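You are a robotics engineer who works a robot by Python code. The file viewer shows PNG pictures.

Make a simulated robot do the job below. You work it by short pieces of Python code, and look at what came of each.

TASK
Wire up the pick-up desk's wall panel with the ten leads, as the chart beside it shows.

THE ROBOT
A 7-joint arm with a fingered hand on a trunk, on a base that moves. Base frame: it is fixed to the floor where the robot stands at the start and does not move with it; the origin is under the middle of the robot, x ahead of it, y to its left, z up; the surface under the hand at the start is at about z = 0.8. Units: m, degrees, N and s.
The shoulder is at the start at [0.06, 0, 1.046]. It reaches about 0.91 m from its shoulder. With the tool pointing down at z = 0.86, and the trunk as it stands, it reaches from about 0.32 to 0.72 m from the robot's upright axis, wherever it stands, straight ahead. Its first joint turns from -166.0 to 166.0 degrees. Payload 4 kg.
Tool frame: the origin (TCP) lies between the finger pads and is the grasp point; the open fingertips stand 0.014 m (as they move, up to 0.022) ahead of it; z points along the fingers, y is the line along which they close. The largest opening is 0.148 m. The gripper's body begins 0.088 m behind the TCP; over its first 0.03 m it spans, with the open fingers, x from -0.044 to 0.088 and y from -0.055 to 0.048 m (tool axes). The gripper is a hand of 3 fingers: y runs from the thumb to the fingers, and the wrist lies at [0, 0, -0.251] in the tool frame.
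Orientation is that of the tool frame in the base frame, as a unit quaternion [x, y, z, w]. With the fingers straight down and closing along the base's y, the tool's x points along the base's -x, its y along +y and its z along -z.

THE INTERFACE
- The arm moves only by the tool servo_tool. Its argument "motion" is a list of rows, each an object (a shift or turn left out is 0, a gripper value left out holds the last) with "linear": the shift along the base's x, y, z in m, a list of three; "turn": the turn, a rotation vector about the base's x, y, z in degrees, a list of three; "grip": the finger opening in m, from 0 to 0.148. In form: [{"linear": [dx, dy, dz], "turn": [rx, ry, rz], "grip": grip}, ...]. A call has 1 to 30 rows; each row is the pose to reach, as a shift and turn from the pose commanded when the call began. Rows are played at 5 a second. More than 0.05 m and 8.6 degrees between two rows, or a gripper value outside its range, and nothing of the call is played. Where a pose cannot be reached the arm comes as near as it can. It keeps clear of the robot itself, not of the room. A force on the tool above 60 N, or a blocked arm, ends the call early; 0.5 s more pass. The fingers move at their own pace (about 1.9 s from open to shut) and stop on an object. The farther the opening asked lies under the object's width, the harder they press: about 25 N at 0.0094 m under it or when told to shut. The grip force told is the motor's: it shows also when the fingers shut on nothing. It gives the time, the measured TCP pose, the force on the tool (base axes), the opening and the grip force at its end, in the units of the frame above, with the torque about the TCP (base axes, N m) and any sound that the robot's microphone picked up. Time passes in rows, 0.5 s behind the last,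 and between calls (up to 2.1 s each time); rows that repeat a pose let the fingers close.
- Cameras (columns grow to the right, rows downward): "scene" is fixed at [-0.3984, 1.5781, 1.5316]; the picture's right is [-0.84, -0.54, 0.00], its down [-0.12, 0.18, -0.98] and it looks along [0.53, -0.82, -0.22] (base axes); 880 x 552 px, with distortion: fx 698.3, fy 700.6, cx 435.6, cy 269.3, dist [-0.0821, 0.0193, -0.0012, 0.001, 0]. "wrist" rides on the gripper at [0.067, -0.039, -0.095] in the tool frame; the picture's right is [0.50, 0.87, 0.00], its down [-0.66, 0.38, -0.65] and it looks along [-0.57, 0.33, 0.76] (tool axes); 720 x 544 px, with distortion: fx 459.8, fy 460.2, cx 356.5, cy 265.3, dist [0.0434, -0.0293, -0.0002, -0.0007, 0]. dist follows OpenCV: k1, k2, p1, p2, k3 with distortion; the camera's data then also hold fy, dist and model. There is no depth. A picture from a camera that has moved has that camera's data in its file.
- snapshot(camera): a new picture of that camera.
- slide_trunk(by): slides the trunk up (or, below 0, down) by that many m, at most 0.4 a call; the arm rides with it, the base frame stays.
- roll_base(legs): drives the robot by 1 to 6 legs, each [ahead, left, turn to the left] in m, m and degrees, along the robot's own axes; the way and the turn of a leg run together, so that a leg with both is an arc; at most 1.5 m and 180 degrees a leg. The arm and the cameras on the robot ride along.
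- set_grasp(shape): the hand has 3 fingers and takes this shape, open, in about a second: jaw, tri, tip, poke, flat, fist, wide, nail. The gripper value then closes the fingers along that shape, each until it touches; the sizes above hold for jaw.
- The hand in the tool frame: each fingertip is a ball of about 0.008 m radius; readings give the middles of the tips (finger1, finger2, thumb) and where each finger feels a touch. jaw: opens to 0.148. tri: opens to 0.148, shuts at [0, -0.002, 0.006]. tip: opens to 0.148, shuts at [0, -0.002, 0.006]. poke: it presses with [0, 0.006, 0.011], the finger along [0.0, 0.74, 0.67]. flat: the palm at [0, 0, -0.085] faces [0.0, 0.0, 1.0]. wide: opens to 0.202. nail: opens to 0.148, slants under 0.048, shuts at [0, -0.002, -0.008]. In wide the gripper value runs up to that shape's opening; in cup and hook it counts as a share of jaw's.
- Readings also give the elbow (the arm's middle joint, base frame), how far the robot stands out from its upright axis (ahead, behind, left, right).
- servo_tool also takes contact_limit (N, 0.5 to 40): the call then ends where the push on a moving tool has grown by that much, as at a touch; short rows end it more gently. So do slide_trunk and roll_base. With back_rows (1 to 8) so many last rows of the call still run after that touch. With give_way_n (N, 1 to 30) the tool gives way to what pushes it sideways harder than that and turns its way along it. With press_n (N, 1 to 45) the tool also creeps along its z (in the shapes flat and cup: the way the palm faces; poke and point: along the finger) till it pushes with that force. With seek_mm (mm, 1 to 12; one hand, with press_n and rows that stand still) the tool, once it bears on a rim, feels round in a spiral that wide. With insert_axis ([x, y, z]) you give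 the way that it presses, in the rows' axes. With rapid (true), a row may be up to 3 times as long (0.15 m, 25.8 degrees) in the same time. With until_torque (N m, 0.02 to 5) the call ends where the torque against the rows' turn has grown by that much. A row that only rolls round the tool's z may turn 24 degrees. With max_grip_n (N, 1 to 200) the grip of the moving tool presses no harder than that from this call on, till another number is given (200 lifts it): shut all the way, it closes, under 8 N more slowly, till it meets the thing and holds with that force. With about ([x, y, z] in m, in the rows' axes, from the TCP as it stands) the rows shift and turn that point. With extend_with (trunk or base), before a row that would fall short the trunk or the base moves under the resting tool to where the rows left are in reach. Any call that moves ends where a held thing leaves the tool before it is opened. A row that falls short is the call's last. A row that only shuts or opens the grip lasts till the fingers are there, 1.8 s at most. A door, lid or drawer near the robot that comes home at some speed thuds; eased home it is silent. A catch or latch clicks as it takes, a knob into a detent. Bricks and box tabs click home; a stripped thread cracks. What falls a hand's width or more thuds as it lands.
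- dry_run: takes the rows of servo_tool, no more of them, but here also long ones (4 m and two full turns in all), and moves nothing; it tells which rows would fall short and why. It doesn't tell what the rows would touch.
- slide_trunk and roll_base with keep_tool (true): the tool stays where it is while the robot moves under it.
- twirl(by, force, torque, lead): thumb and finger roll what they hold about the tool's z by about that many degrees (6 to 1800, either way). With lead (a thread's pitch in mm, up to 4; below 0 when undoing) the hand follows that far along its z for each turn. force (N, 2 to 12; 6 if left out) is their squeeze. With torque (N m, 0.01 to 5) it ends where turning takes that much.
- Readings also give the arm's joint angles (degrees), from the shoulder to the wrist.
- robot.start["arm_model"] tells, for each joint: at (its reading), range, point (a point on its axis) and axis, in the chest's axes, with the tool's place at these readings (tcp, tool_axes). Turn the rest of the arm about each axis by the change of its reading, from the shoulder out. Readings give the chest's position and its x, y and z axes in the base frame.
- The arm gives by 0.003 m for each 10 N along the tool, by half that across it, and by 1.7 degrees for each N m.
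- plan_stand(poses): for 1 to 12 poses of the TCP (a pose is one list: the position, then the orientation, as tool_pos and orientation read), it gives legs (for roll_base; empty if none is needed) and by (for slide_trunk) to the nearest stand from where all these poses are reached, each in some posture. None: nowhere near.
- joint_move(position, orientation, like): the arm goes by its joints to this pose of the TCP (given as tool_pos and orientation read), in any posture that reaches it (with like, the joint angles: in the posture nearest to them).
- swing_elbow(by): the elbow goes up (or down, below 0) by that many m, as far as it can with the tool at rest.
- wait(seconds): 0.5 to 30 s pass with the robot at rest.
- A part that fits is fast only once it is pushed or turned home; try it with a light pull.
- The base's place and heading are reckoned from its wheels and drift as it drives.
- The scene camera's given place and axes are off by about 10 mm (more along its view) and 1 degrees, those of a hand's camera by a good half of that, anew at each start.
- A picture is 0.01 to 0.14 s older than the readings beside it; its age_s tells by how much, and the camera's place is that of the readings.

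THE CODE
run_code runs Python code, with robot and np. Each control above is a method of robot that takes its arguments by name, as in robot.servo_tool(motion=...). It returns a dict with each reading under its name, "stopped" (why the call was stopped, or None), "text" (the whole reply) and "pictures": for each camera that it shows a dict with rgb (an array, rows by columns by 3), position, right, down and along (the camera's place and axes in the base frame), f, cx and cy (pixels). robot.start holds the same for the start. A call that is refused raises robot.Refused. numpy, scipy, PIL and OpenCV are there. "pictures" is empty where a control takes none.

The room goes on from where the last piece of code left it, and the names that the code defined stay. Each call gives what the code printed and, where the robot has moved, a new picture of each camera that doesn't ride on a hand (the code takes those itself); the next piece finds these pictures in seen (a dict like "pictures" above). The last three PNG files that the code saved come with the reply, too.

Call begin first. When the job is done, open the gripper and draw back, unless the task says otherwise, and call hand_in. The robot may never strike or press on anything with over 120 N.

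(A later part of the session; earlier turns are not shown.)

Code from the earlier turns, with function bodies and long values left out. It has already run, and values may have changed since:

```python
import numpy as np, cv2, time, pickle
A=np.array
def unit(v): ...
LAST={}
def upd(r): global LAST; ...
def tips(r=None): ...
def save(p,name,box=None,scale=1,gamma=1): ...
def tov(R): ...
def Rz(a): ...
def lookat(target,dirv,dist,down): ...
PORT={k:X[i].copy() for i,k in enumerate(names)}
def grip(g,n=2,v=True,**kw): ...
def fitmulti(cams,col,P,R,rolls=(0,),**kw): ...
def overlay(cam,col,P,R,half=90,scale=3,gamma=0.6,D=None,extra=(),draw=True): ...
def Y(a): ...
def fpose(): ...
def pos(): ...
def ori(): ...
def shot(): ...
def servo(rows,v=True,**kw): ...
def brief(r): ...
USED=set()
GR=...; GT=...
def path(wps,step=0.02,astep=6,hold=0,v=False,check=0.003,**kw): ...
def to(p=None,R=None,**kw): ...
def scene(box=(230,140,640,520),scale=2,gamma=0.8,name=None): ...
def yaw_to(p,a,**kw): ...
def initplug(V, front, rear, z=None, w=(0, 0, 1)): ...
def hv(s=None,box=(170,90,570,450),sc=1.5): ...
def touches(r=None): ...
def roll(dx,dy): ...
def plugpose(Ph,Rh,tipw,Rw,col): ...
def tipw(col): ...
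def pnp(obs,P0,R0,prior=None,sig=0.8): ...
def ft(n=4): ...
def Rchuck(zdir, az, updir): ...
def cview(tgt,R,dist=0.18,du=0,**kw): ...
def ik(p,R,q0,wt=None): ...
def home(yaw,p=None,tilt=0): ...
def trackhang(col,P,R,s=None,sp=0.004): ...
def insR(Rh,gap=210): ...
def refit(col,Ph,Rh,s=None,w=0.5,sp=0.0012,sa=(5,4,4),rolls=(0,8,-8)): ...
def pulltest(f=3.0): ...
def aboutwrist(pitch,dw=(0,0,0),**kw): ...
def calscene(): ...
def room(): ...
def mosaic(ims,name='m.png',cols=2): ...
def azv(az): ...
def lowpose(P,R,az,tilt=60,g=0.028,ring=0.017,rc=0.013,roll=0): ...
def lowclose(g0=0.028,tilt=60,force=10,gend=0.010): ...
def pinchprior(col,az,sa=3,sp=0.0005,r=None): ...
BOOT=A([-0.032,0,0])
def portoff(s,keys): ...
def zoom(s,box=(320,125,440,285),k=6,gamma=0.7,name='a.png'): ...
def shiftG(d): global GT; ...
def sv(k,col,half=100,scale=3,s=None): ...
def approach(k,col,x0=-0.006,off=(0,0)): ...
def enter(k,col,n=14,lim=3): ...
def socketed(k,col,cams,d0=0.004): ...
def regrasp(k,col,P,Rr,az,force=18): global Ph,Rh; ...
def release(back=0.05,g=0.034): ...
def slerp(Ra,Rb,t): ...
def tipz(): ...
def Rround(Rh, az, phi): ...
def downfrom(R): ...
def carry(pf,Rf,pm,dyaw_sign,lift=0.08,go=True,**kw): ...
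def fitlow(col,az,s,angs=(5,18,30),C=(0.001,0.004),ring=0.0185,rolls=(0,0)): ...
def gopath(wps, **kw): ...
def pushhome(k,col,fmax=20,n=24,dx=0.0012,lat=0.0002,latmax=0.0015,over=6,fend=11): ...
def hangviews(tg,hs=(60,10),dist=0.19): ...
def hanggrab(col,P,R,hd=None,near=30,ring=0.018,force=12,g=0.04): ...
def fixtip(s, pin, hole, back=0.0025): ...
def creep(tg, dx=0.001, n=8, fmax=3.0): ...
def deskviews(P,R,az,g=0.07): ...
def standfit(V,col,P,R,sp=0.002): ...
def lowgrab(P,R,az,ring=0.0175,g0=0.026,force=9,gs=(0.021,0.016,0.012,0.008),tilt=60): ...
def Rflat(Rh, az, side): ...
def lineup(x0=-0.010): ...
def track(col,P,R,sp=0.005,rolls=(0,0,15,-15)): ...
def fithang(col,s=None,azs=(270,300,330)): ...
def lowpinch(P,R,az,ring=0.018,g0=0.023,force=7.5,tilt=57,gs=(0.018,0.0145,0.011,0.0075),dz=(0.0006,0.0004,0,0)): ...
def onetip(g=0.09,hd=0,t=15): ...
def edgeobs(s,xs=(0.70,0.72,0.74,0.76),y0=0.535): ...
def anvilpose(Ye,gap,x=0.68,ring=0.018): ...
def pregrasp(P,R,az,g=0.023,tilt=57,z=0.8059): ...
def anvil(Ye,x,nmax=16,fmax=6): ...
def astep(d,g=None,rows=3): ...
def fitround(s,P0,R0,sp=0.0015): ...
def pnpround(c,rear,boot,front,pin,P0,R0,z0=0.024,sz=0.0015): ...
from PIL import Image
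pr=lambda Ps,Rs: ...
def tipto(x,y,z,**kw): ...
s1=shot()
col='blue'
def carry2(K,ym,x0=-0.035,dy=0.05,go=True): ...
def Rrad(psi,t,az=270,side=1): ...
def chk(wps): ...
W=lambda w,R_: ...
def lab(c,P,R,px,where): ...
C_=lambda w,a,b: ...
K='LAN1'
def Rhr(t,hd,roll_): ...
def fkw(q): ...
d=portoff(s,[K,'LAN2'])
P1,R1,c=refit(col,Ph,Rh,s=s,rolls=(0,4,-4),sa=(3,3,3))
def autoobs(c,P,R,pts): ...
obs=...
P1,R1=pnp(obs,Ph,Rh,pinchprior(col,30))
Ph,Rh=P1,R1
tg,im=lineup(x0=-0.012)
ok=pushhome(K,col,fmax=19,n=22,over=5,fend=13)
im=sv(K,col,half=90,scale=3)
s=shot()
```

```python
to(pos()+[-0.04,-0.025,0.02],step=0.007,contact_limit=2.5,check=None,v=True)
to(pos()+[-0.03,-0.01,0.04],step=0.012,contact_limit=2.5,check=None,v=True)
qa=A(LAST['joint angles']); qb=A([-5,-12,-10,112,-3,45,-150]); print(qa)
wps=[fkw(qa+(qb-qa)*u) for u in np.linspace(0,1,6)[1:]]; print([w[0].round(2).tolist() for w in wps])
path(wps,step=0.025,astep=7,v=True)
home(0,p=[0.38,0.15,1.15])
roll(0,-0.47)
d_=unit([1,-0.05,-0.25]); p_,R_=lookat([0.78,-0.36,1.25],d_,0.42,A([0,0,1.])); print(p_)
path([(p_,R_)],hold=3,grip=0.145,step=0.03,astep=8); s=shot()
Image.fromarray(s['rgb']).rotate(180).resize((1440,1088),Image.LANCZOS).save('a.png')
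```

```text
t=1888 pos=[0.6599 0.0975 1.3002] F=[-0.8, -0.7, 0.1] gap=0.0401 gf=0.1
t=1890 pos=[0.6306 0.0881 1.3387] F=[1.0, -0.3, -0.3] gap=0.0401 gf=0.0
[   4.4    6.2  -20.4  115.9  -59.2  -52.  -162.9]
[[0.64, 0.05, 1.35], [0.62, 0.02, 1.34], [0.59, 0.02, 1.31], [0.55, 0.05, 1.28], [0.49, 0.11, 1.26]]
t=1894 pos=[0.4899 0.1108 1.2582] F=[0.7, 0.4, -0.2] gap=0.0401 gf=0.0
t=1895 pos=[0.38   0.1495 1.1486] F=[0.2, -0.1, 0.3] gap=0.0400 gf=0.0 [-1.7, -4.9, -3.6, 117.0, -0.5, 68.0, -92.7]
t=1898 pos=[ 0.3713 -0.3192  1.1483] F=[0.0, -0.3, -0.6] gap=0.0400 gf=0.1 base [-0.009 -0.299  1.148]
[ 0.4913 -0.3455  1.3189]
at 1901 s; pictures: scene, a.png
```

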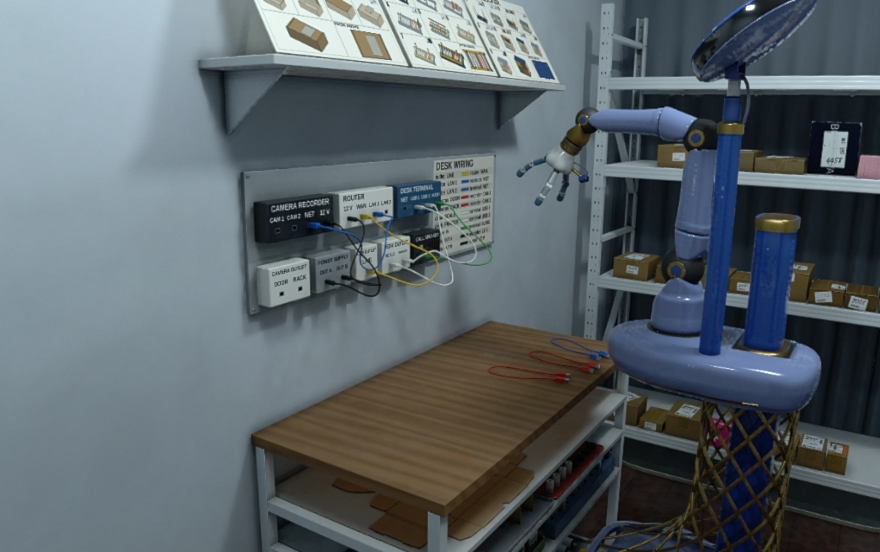

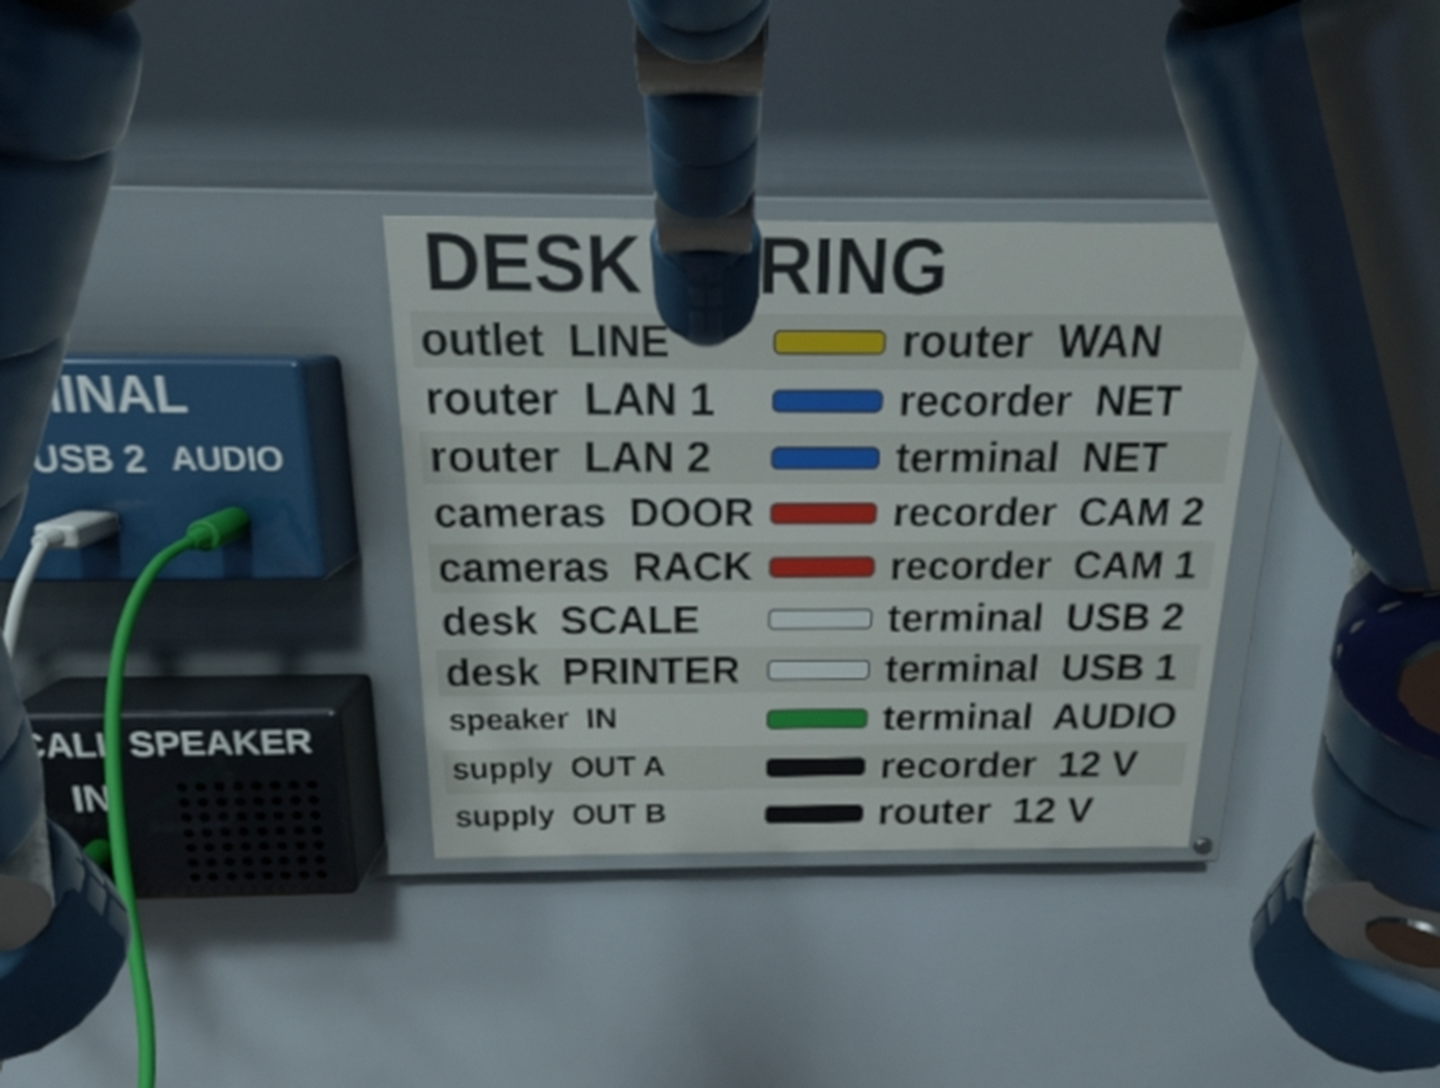

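```python
home(0,p=[0.42,-0.28,1.08])
yaw_to([0.42,-0.24,0.98],-90,grip=0.12); print(LAST['joint angles'])
Rv=Rchuck([0.25,0,-1],270,[-1,0,0]); 
s1=cview([0.37,-0.30,0.807],Rv,0.36,grip=0.14); print(pos(),LAST['joint angles'])
save(s1,'a.png',None,2,0.8)
```

```text
t=1902 pos=[ 0.4204 -0.2799  1.079 ] F=[0.5, -0.1, -0.1] gap=0.1445 gf=0.2 [-3.3, 7.4, 1.1, 116.1, -0.3, 56.4, -86.8]
[-17.2, 18.4, -8.0, 122.2, 4.3, 39.7, 5.0]
would fall short: row 5, 6, 7, 8, 9 (row 5: joint 4 at its end (1 is at the shoulder); short by 0.015 m and 1.0 degrees; the last pose is in reach with the trunk moved by -0.15 m; with extend_with the robot looks for a place from which the rows are in reach)
Traceback (most recent call last):
  File "code284", line 4, in <module>
    s1=cview([0.37,-0.30,0.807],Rv,0.36,grip=0.14); print(pos(),LAST['joint angles'])
  File "code70", line 7, in cview
    p=A(tgt)-R@(CAM_T+EX[:3]/1000+CAM_R[:,2]*dist+CAM_R[:,1]*du); to(p,R,hold=2,**{'step':0.03,'astep':8,**kw}); return shot()
                                                                  ~~^^^^^^^^^^^^^^^^^^^^^^^^^^^^^^^^^^^^^^^^^^^
RuntimeError: dry fail at 0/9
at 1905 s; pictures: scene
```

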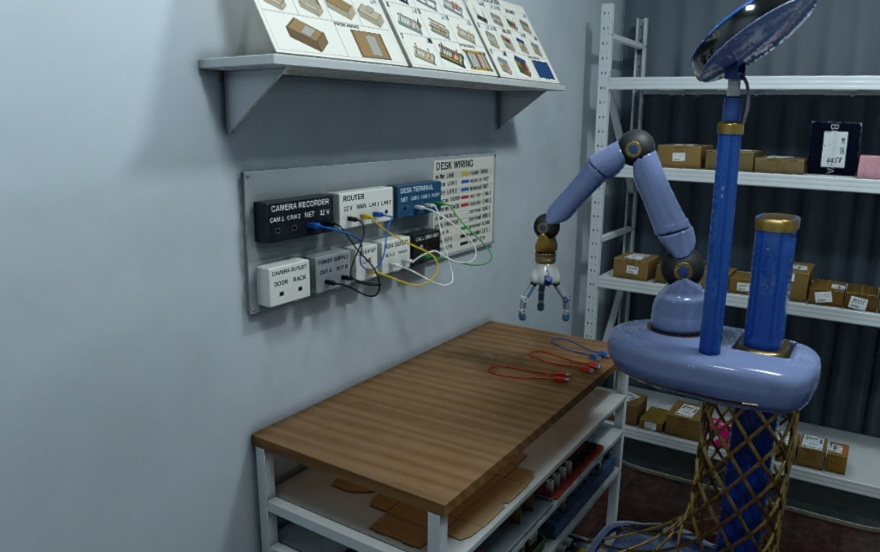

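```python
Rv=Rchuck([-0.35,0,-1],270,[-1,0,0])
s1=cview([0.37,-0.29,0.807],Rv,0.32,grip=0.14); print(pos(),LAST['joint angles'])
save(s1,'a.png',None,2,0.8)
```

```text
[ 0.355  -0.1713  0.9641] [-24.5, 26.2, -5.5, 116.3, 9.4, 56.4, 11.5]
at 1906 s; pictures: scene, a.png
```

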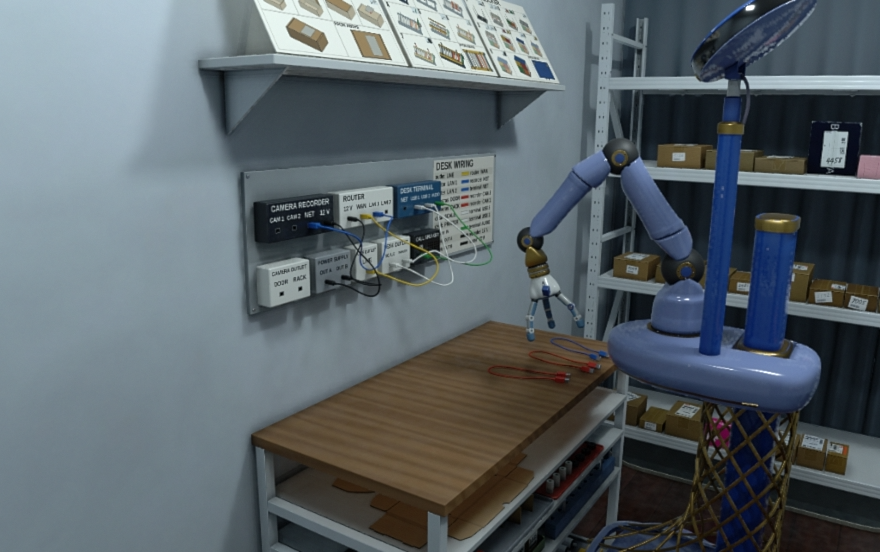

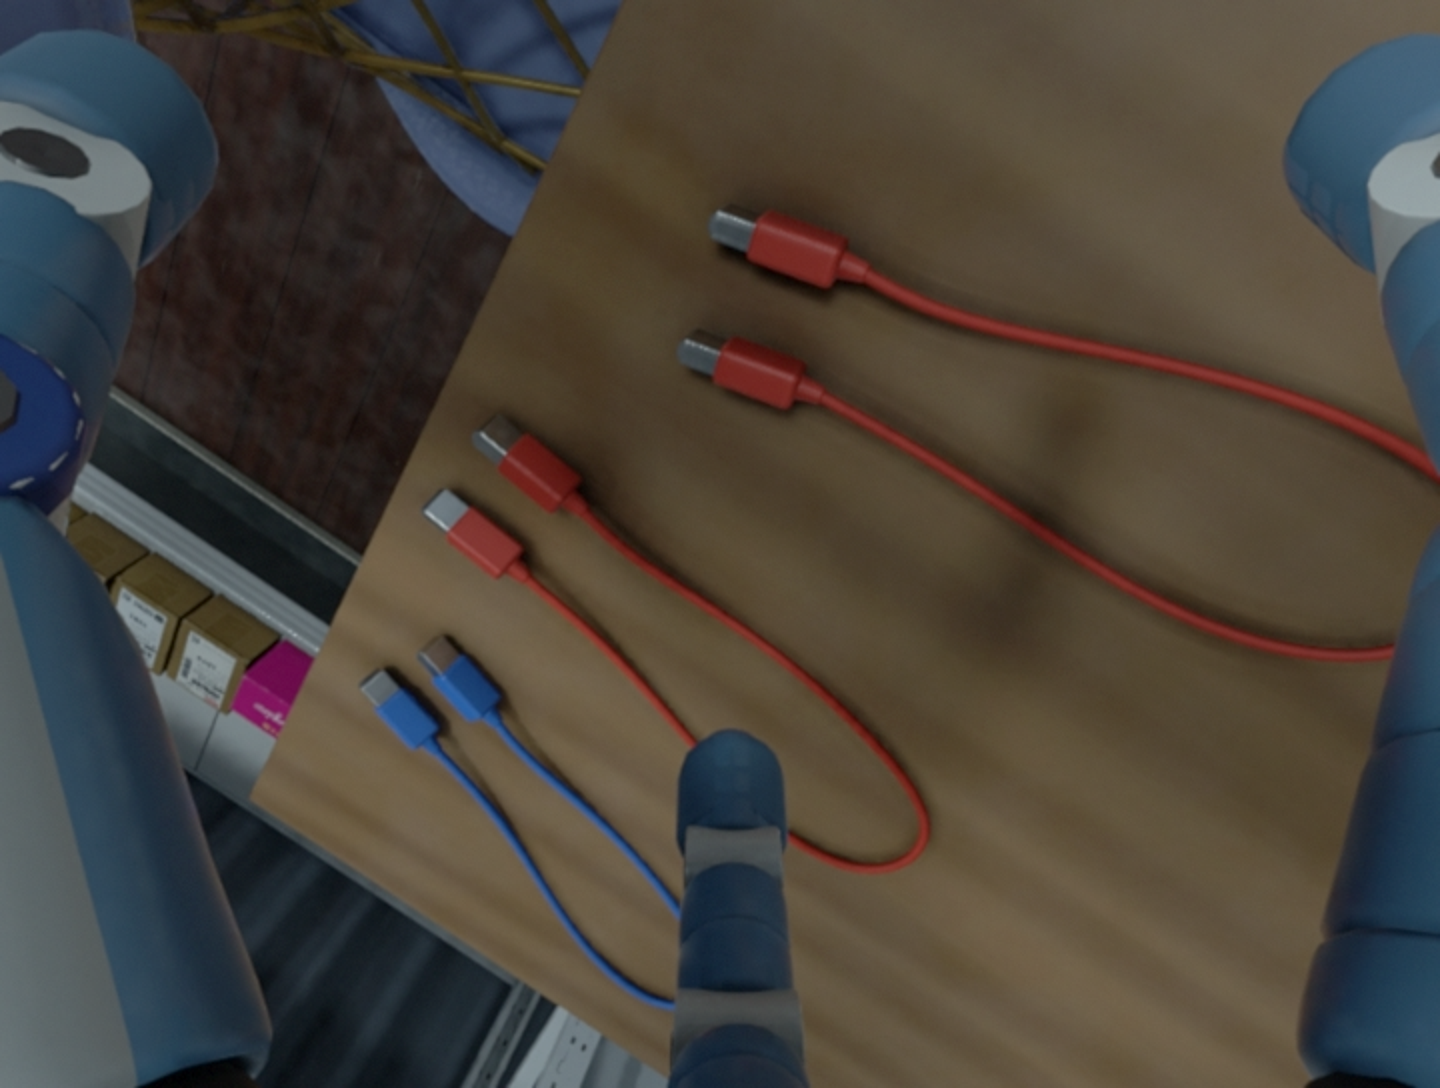

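```python
col='red'; az=270
P,R=initplug([s1],[(378,118)],[(420,131.5)],z=0.8077); print(P,R[:,0])
V=deskviews(P,R,270,g=0.08)
P,R,s_,n_=fitmulti(V,col,P,R,rolls=(0,0,15,-15,30,-30),sp=0.002,sa=(6,3,3)); print(P,R[:,0].round(2),R[:,1].round(2),s_/n_)
mosaic([overlay(v,col,P,R,half=80,scale=4) for v in V],'a.png')
```

```text
[ 0.3269 -0.1986  0.8077] [-0.9491 -0.315   0.    ]
[ 0.3267 -0.1967  0.8074] [-0.96 -0.27  0.02] [ 0.02 -0.    1.  ] 0.5247549231690013
at 1910 s; pictures: scene, a.png
```

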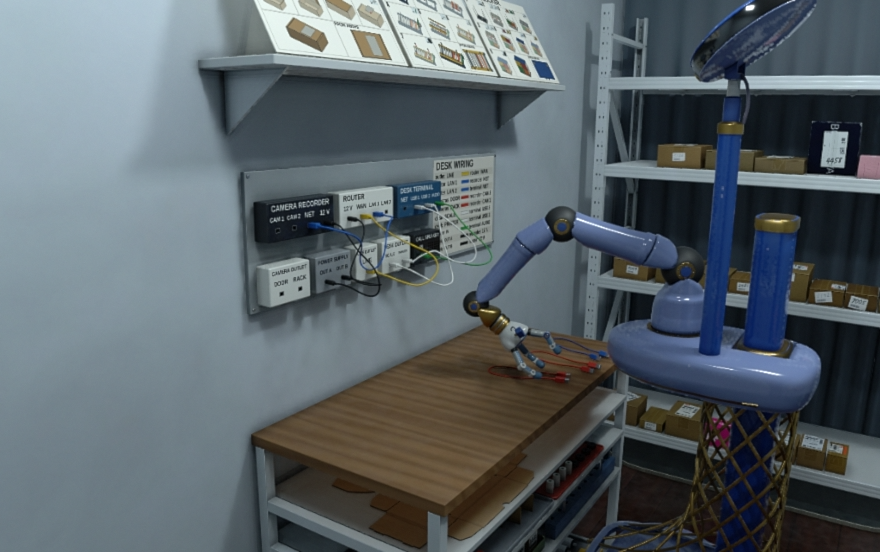

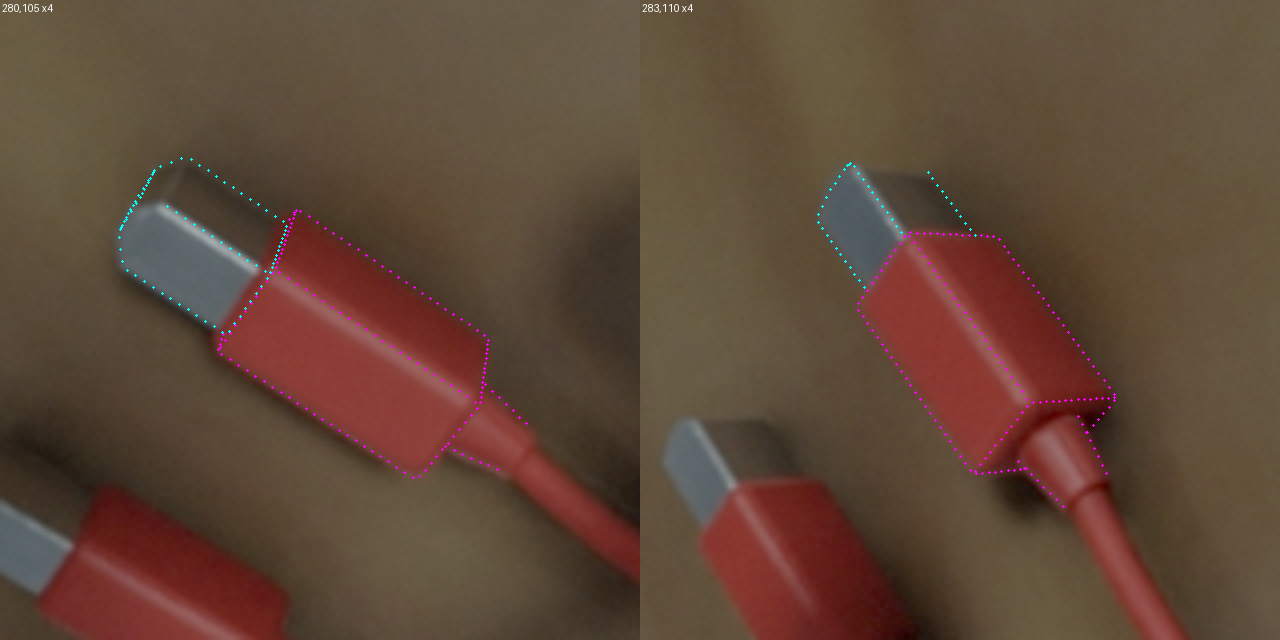

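```python
def pick(P,R,g0=0.024,gs=(0.020,0.016,0.012,0.008)):
    global Ph,Rh
    po,pc,Rg=lowpose(P,R,270,g=g0,ring=0.0175,tilt=60)
    to(po+[0,0,0.018],Rg,step=0.015,astep=5,hold=3,grip=g0); print(LAST['joint angles'])
    lowgrab(P,R,270,g0=g0,gs=gs)
    gopath([(pos()+[0.002,0,0.025],ori())],step=0.005,hold=2,check=None,v=True)
    s=shot(); Ph,Rh,c=fitlow(col,270,s,angs=(18,30),C=(-0.003,0.005),rolls=(90,90)); print(Ph-0.0175*Rh[:,0],tips().round(4).tolist())
    mosaic([overlay(c,col,Ph,Rh,half=100,scale=4),hv(s)],'a.png')
pick(P,R)
```

```text
[-20.8, 71.6, -1.8, 77.1, 3.6, 91.6, 0.2]
t=1916 pos=[ 0.3459 -0.1923  0.8191] F=[-0.7, -0.4, 1.9] gap=0.0238 gf=0.0 STOPPED: stopped in row 7: the force on the tool changed by as much as was asked touch:[[.0201,.0155,.01],[-.0308,.0253,-.0045],-]
tips [0.8083 0.808  0.8334] off [ 0.9 -0.8 -1.3]
0.02 [0.8087 0.8088 0.8306] gf 0.0 [True, True, False] None
0.016 [0.8082 0.8089 0.8289] gf 0.0 [True, True, False] None
0.012 [0.8095 0.8088 0.8214] gf 4.7 [True, True, True] None
0.008 [0.8107 0.8095 0.822 ] gf 9.3 [True, True, True] None
t=1921 pos=[ 0.3453 -0.1919  0.8149] F=[0.21, -0.12, 0.98] gap=0.0134 gf=9.1 touch:[[.0059,.0026,.0051],[-.0065,.0028,.0049],[.0004,-.0038,.0058]]
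[[0.0112, 0.0032, 0.0053], [-0.0119, 0.0031, 0.0053], [-0.0001, -0.0102, 0.0034]]
t=1923 pos=[ 0.3474 -0.1914  0.8391] F=[-0.18, -0.08, -0.05] gap=0.0114 gf=9.6 STOPPED: stopped in row 8: the held thing left the tool
!! stopped t=1923 pos=[ 0.3474 -0.1914  0.8391] F=[-0.18, -0.08, -0.05] gap=0.0114 gf=9.6 STOPPED: stopped in row 8: the held thing left the tool
in hand [-0.0003 -0.0096  0.0144] [-0.017 -0.476  0.88 ] [ 0.017 -0.88  -0.475] [0.15, 0.15]
[ 0.     -0.0013 -0.001 ] [[0.0068, 0.0016, 0.0033], [-0.0068, 0.0031, 0.0026], [0.0, -0.0077, 0.0013]]
at 1923 s; pictures: scene, a.png
```

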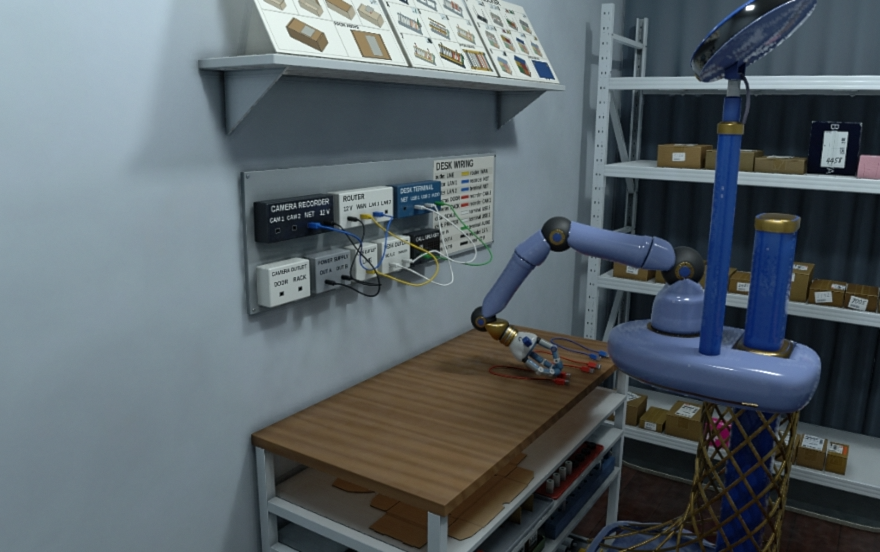

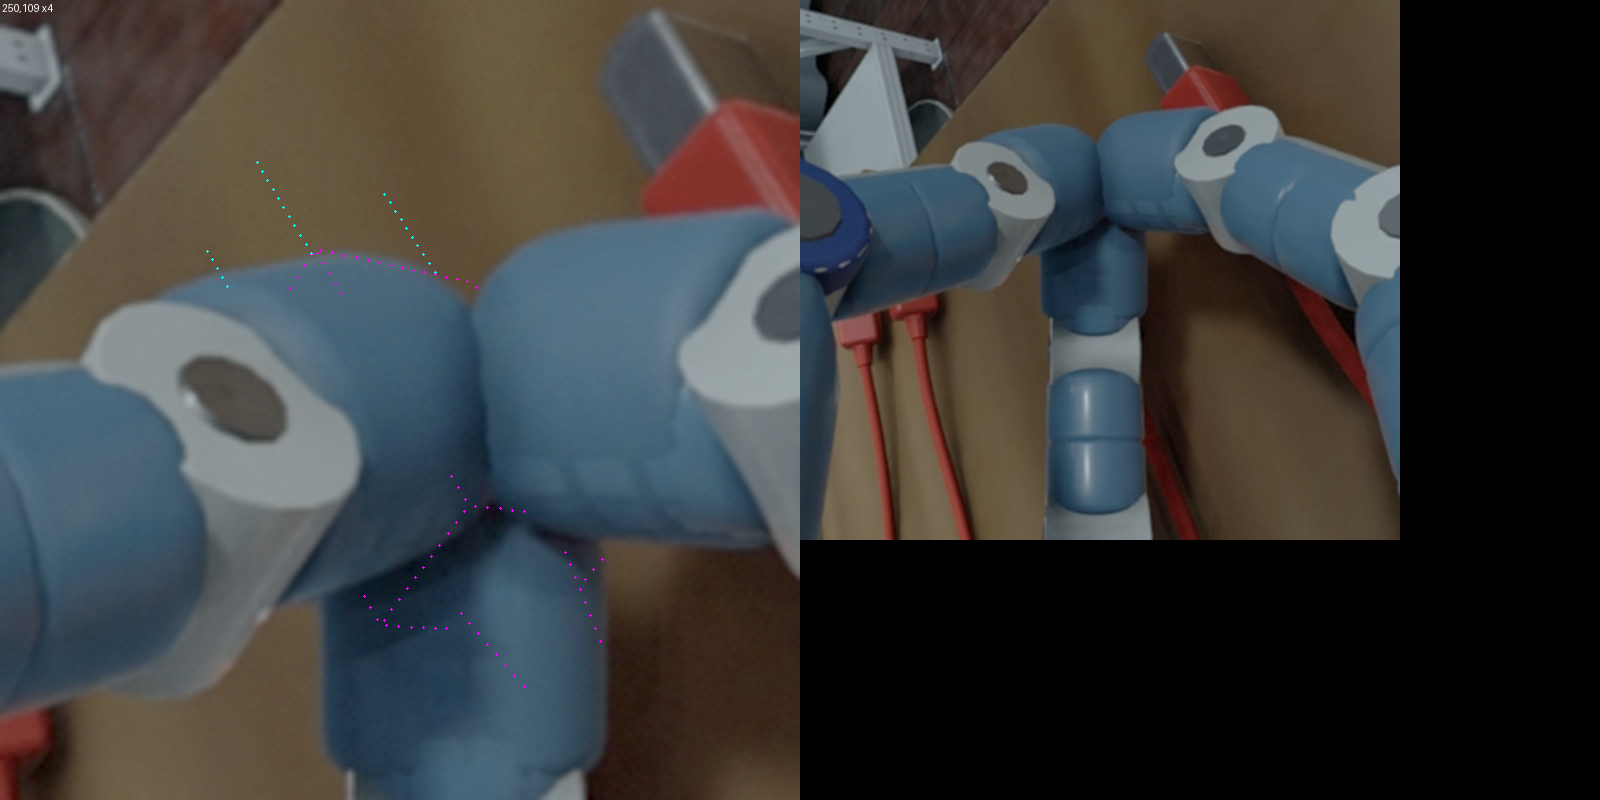

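```python
grip(0.05,n=1,v=False); to(pos()+[0.01,0,0.03],step=0.01,check=None)
V=deskviews(P,R,270,g=0.08)
P0_=P; P,R,s_,n_=fitmulti(V,col,P,R,rolls=(0,0,15,-15),sp=0.005,sa=(6,3,8)); print(P,((P-P0_)*1000).round(1),R[:,0].round(2),R[:,1].round(2),s_/n_)
mosaic([overlay(v,col,P,R,half=110,scale=3) for v in V],'a.png')
```

```text
[ 0.32   -0.1825  0.8077] [-6.7 14.2  0.3] [-0.99 -0.16 -0.  ] [-0.    0.02  1.  ] 0.4712558398956283
at 1929 s; pictures: scene, a.png
```

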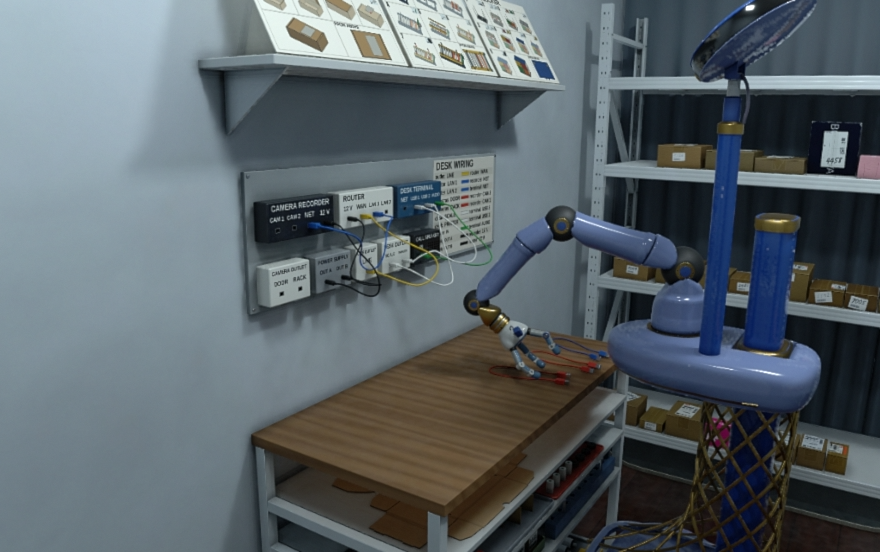

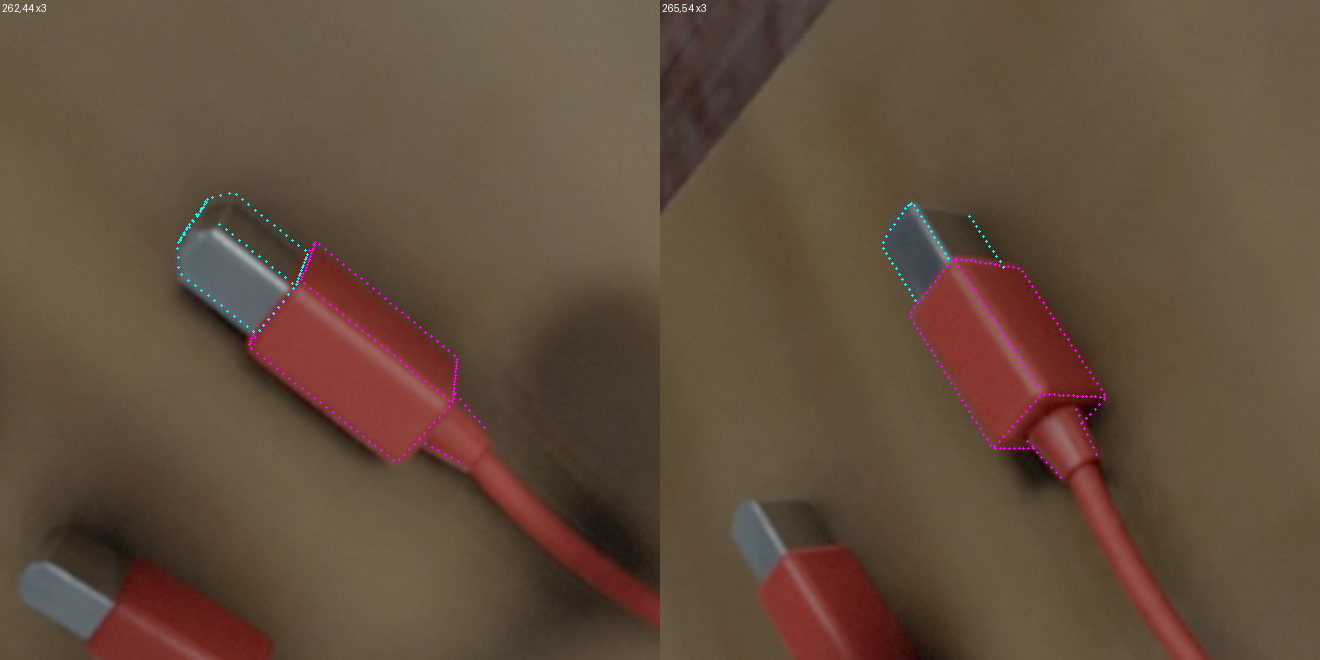

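```python
po,pc,Rg=lowpose(P,R,270,g=0.024,ring=0.0155,tilt=58)
to(po+[0,0,0.018],Rg,step=0.015,astep=5,hold=3,grip=0.024)
lowgrab(P,R,270,ring=0.0155,g0=0.024,gs=(0.020,0.016,0.012,0.008),tilt=58,force=8)
s=shot(); Ph,Rh,c=fitlow(col,270,s,angs=(24,32),C=(-0.003,0.005),rolls=(90,90)); T=touches(); print('pinch from front',((Ph-(T[0]+T[1])/2)@Rh[:,0]),'above centre',(((T[0]+T[1])/2-Ph)@Rh[:,1]))
mosaic([overlay(c,col,Ph,Rh,half=100,scale=4),hv(s)],'a.png')
```

```text
t=1936 pos=[ 0.3366 -0.1795  0.8189] F=[-0.7, -1.0, 0.3] gap=0.0246 gf=0.0 STOPPED: stopped in row 8: the force on the tool changed by as much as was asked touch:[[.0202,.0156,.0112],[-.0196,.0173,.0101],-]
tips [0.8077 0.8079 0.8325] off [ 0.2  0.3 -1.5]
0.02 [0.8077 0.8077 0.8298] gf 0.1 [True, True, False] None
0.016 [0.808  0.8086 0.8285] gf 0.1 [True, True, False] None
0.012 [0.8099 0.8083 0.8219] gf 5.6 [True, True, True] None
0.008 [0.8093 0.8089 0.8211] gf 8.1 [True, True, True] None
t=1940 pos=[ 0.3364 -0.1797  0.8151] F=[-0.01, 0.17, 2.46] gap=0.0137 gf=7.9 touch:[[.0064,.0049,.0039],[-.006,.0046,.0055],[.0002,-.0039,.0074]]
[[0.0124, 0.0044, 0.0039], [-0.0121, 0.0043, 0.0049], [-0.0009, -0.0089, 0.0029]]
in hand [ 0.0006 -0.0033  0.0191] [ 0.023 -0.552  0.833] [ 0.043 -0.832 -0.553] [0.21, 0.4]
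pinch from front 0.016479285062518115 above centre 0.001292228554059188
at 1940 s; pictures: scene, a.png
```

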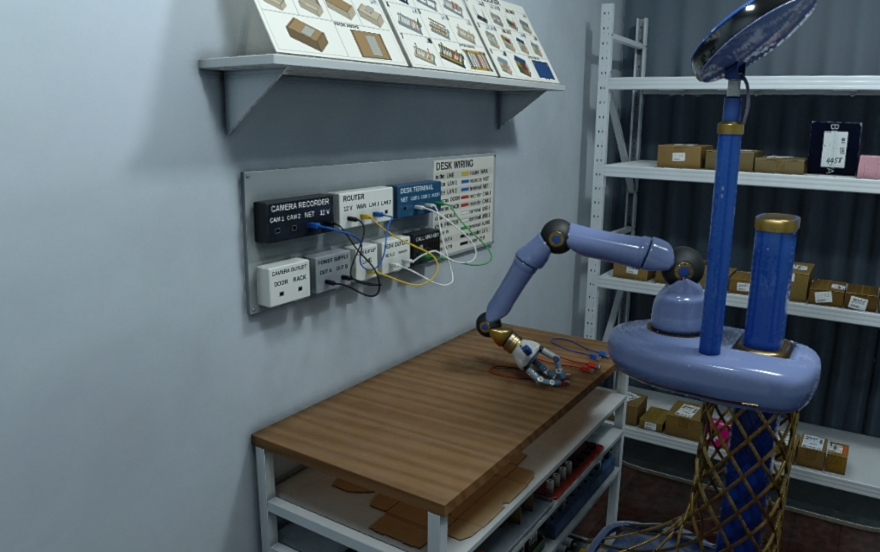

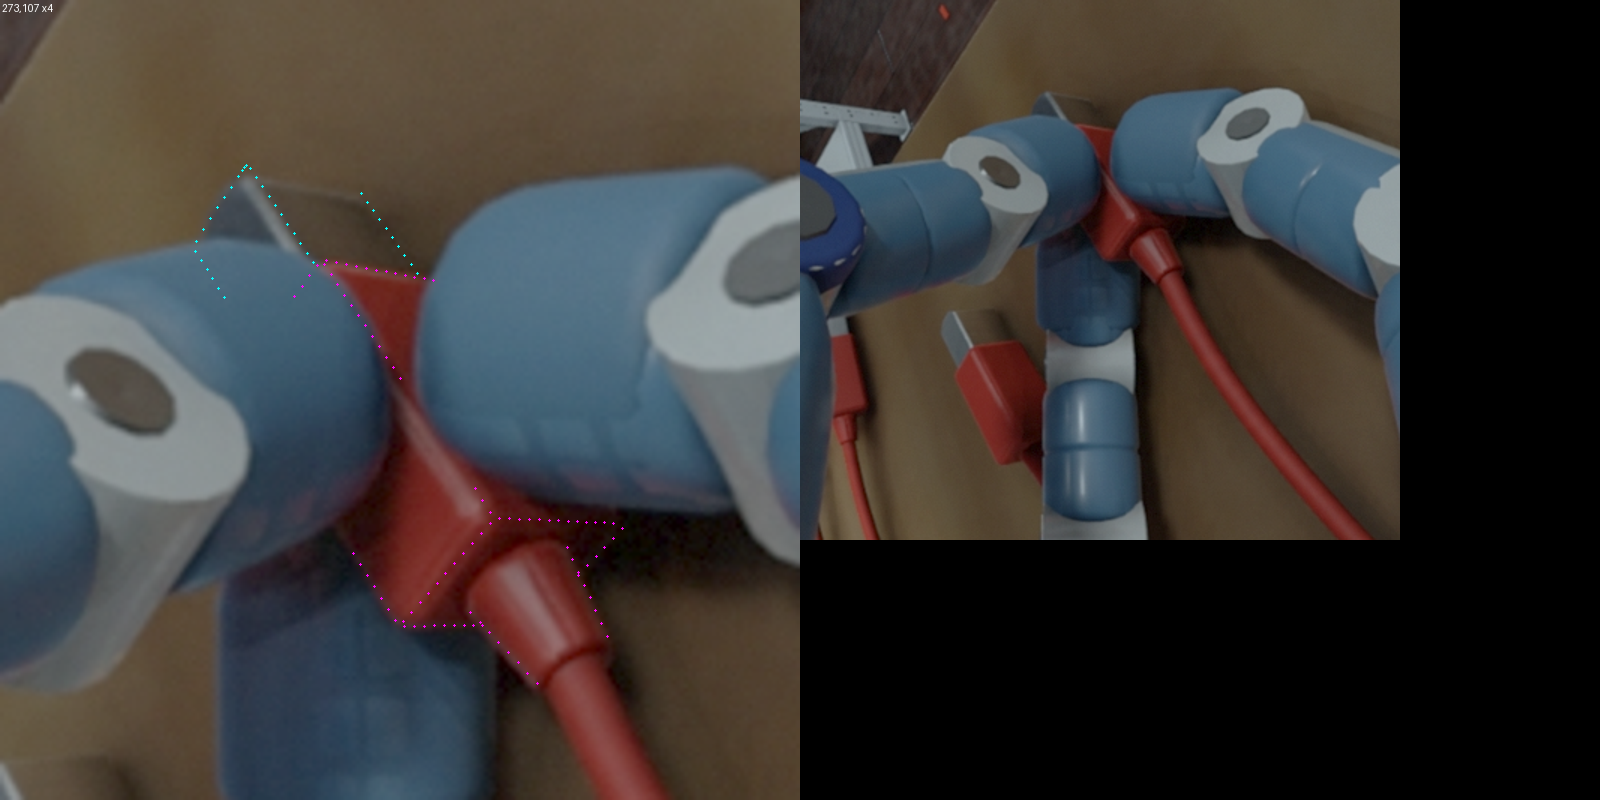

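```python
for dz in (0.004,0.004,0.008,0.01):
    servo([{'linear':[0,0,dz]}]*3)
upd(robot.wait(seconds=2)); print(brief(LAST))
s=shot(); Ph,Rh,c=fitlow(col,270,s,angs=(24,32),C=(-0.003,0.005),rolls=(90,90)); T=touches()
if T[0] is not None: print('pinch from front',((Ph-(T[0]+T[1])/2)@Rh[:,0]),'above centre',(((T[0]+T[1])/2-Ph)@Rh[:,1]))
mosaic([overlay(c,col,Ph,Rh,half=100,scale=4),hv(s)],'a.png')
```

```text
t=1941 pos=[ 0.3366 -0.1797  0.8182] F=[0.08, 0.02, 0.39] gap=0.0137 gf=8.1 touch:[[.0056,.0036,.0046],[-.0057,.004,.0057],[.0003,-.0044,.0063]]
t=1942 pos=[ 0.3355 -0.1798  0.8226] F=[0.19, 0.2, -0.37] gap=0.0137 gf=8.4 touch:[[.0064,.005,.0043],[-.0061,.0044,.0047],[.0,-.0038,.0068]]
t=1942 pos=[ 0.3354 -0.1801  0.8308] F=[-0.13, 0.49, -0.12] gap=0.0137 gf=8.0 touch:[[.0065,.0051,.0049],[-.0056,.0039,.0048],[-.0004,-.0044,.0073]]
t=1943 pos=[ 0.3356 -0.1804  0.84  ] F=[0.21, 0.26, -0.13] gap=0.0137 gf=8.0 touch:[[.0058,.0048,.0042],[-.0059,.0052,.0046],[.0,-.0031,.0066]]
t=1945 pos=[ 0.3355 -0.1804  0.84  ] F=[-0.02, -0.14, -0.21] gap=0.0128 gf=7.8 touch:[[.0061,.0046,.005],[-.0059,.0053,.0042],[-.0006,-.0035,.0072]]
in hand [ 0.0006 -0.0024  0.0194] [ 0.012 -0.533  0.846] [ 0.036 -0.845 -0.533] [0.46, 0.47]
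pinch from front 0.01647780379384678 above centre 0.0016570033774885482
at 1945 s; pictures: scene, a.png
```

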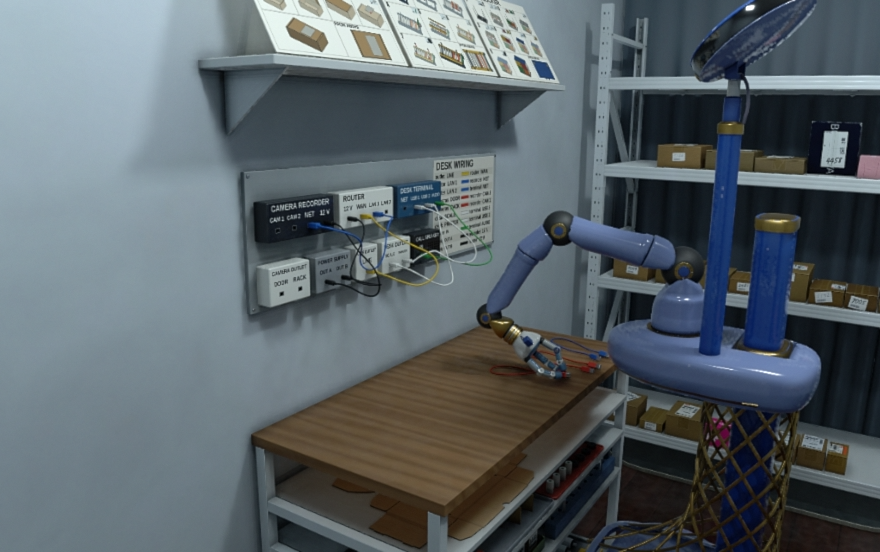

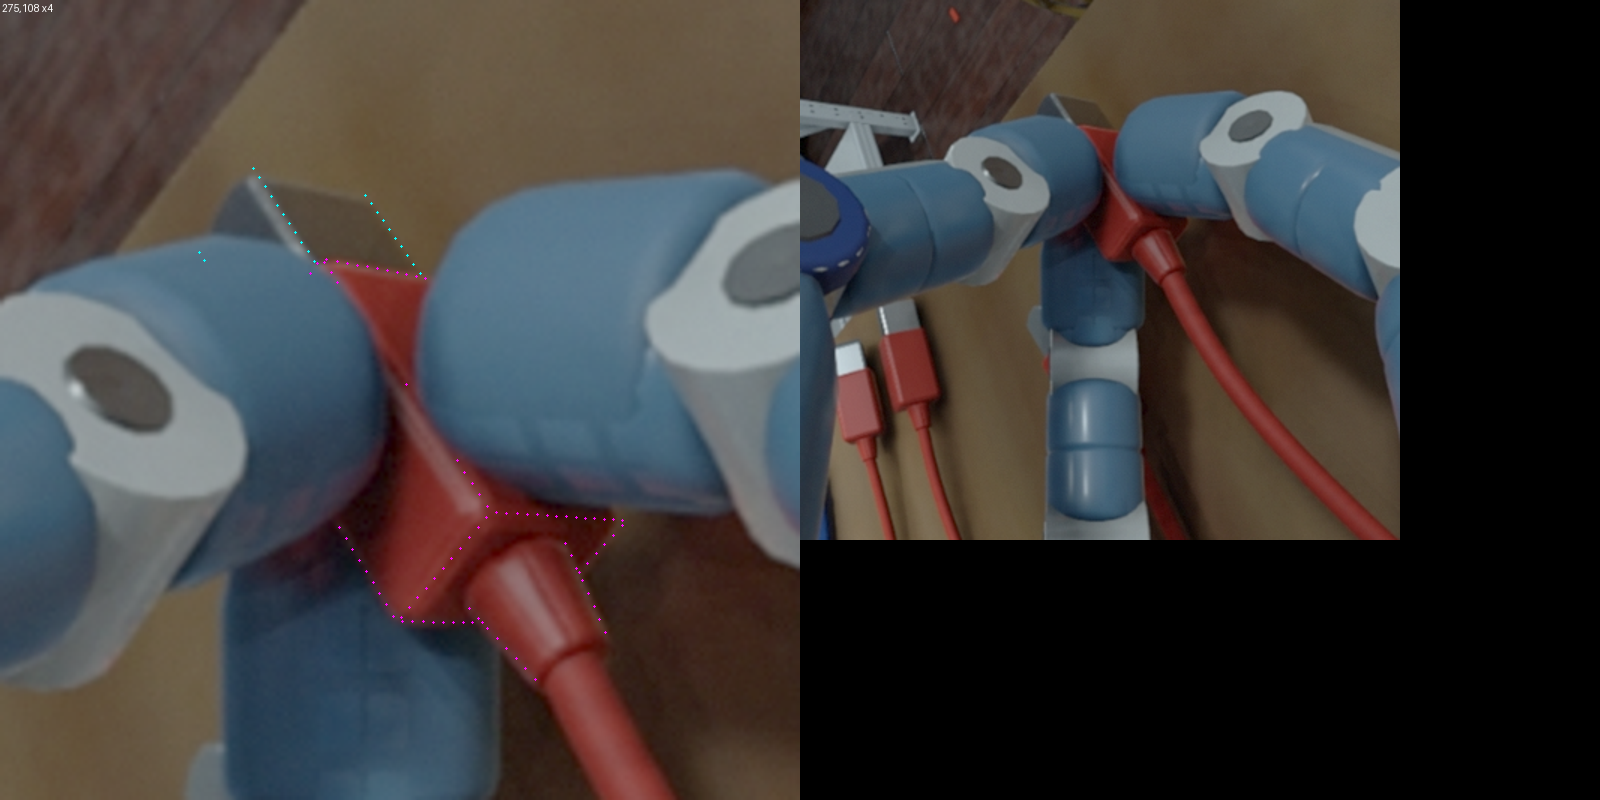

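```python
def upright(ym=None,zm=1.06,xm=0.42):
    p0,R0=fpose(); D0=downfrom(R0); c=GR@A(LAST['chest position'])+GT
    D1=Rrad(5,0); a=tov(D1@D0.T)[2]; print('yaw',round(a))
    pv=A([0.41,p0[1]+0.02,0.93]); pm=A([xm,p0[1]+0.06 if ym is None else ym,zm])
    return gopath([(p0+[0.02,0.005,0.03],slerp(R0,D0,0.4)),(pv,D0)]+[(pv+(pm-pv)*k/3,Rz(a*k/3)@D0) for k in range(1,4)],step=0.02,astep=6,hold=0,v=True)
upright(); T=touches()
if all(t is not None for t in T[:2]):
    roll(0.012,0.72); print(LAST['joint angles'])
s=shot(); hv(s).save('a.png')
```

```text
yaw -94
t=1951 pos=[ 0.4207 -0.1204  1.0605] F=[0.5, -0.1, 0.3] gap=0.0129 gf=7.5 touch:[[.0061,.0056,.0058],[-.0057,.0051,.0047],[.0001,-.0027,.0068]]
t=1956 pos=[0.4534 0.6032 1.0609] F=[0.6, -1.0, -0.8] gap=0.0136 gf=8.0 touch:[[.0047,.0055,.005],[-.0063,.0051,.0044],[-.0003,-.003,.0072]] base [0.023 0.431 1.149]
[-48.1, 16.3, -24.7, 109.5, 8.4, 55.8, 103.6]
at 1957 s; pictures: scene, a.png
```

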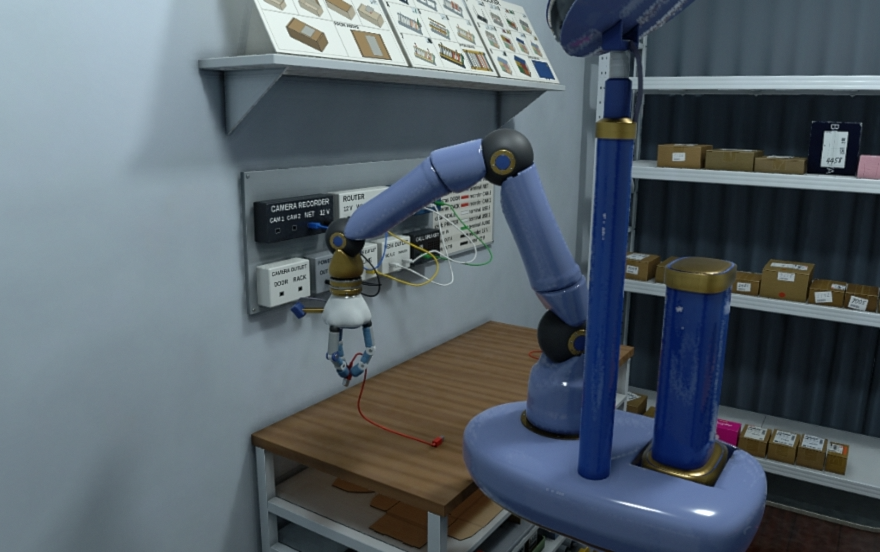

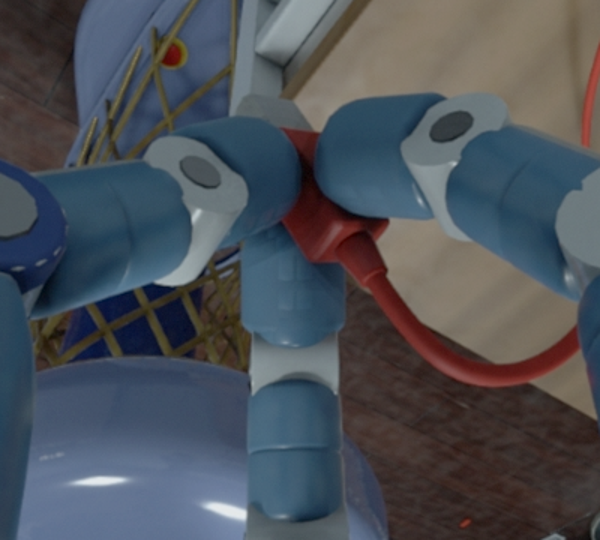

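```python
K='CAM2'; gopath([(A([0.45,0.47,1.10]),Rrad(5,0))],step=0.025,astep=6,v=True); roll(-0.02,0)
Rw=Rflat(Rh,270,[0,1,0]); pf,Rf=plugpose(Ph,Rh,PORT[K]+[-0.04,0,0],Rw,col)
wps=[W([0.41,0.47,1.41],Rrad(6,30)),W([0.385,0.48,1.39],Rrad(6,62)),W([0.39,0.49,1.31],Rrad(2,88)),(pf+[-0.012,0.045,0],Rf),(pf,Rf)]
chk(wps)
gopath(wps,step=0.018,astep=5,hold=3,v=True); print(LAST['joint angles'])
s=shot(); d=portoff(s,[K,'CAM1','RACK','DOOR']); P1,R1,c=fitlow(col,270,s,angs=(22,30),C=(-0.004,0.005),rolls=(90,90)); print(P1-0.0175*R1[:,0],tips().round(4).tolist())
mosaic([overlay(c,col,P1,R1,half=100,scale=4),sv(K,col,half=250,scale=1.6,s=s)],'a.png')
```

```text
t=1959 pos=[0.4503 0.4696 1.0989] F=[-1.0, -0.7, -0.5] gap=0.0136 gf=8.1 touch:[[.0054,.006,.0048],[-.006,.0048,.0044],[-.0003,-.0031,.0076]]
t=1960 pos=[0.43   0.4705 1.0992] F=[0.3, -0.3, -0.6] gap=0.0137 gf=7.8 touch:[[.0057,.0049,.004],[-.0058,.0051,.0046],[.0002,-.0026,.0073]] base [0.002 0.431 1.149]
[-40.  -0. -31. 110.  -1.  40.  91.] 0.0 tcp [0.535 0.483 1.193] wrist [0.41 0.47 1.41]
[-42.  -4. -30. 117. -49.   6. 140.] 0.03 tcp [0.605 0.503 1.272] wrist [0.385 0.48  1.39 ]
[-41.   4. -30. 125.  13. -37.  82.] 0.01 tcp [0.641 0.499 1.301] wrist [0.39 0.49 1.31]
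[-51.  23. -29. 108.  73. -56.  45.] 0.0 tcp [0.664 0.477 1.28 ] wrist [0.451 0.611 1.277]
[-45.  22. -29. 109.  66. -53.  49.] 0.0 tcp [0.676 0.432 1.28 ] wrist [0.463 0.566 1.277]
t=1969 pos=[0.6747 0.4314 1.2792] F=[0.0, -0.12, -0.08] gap=0.0133 gf=8.1 touch:[[.0064,.0046,.0049],[-.0057,.0054,.0037],[-.0006,-.0024,.0067]]
[15.7, 26.0, 45.1, 109.2, 55.1, -74.4, 35.8]
port offsets {'CAM2': array([0.1, 2.2])}
in hand [ 0.0007 -0.0019  0.0206] [ 0.031 -0.511  0.859] [ 0.013 -0.859 -0.512] [0.45, 0.45]
[0.0001 0.0071 0.0056] [[0.0112, 0.0052, 0.0035], [-0.0108, 0.0061, 0.0048], [0.0, -0.0089, 0.003]]
at 1969 s; pictures: scene, a.png
```

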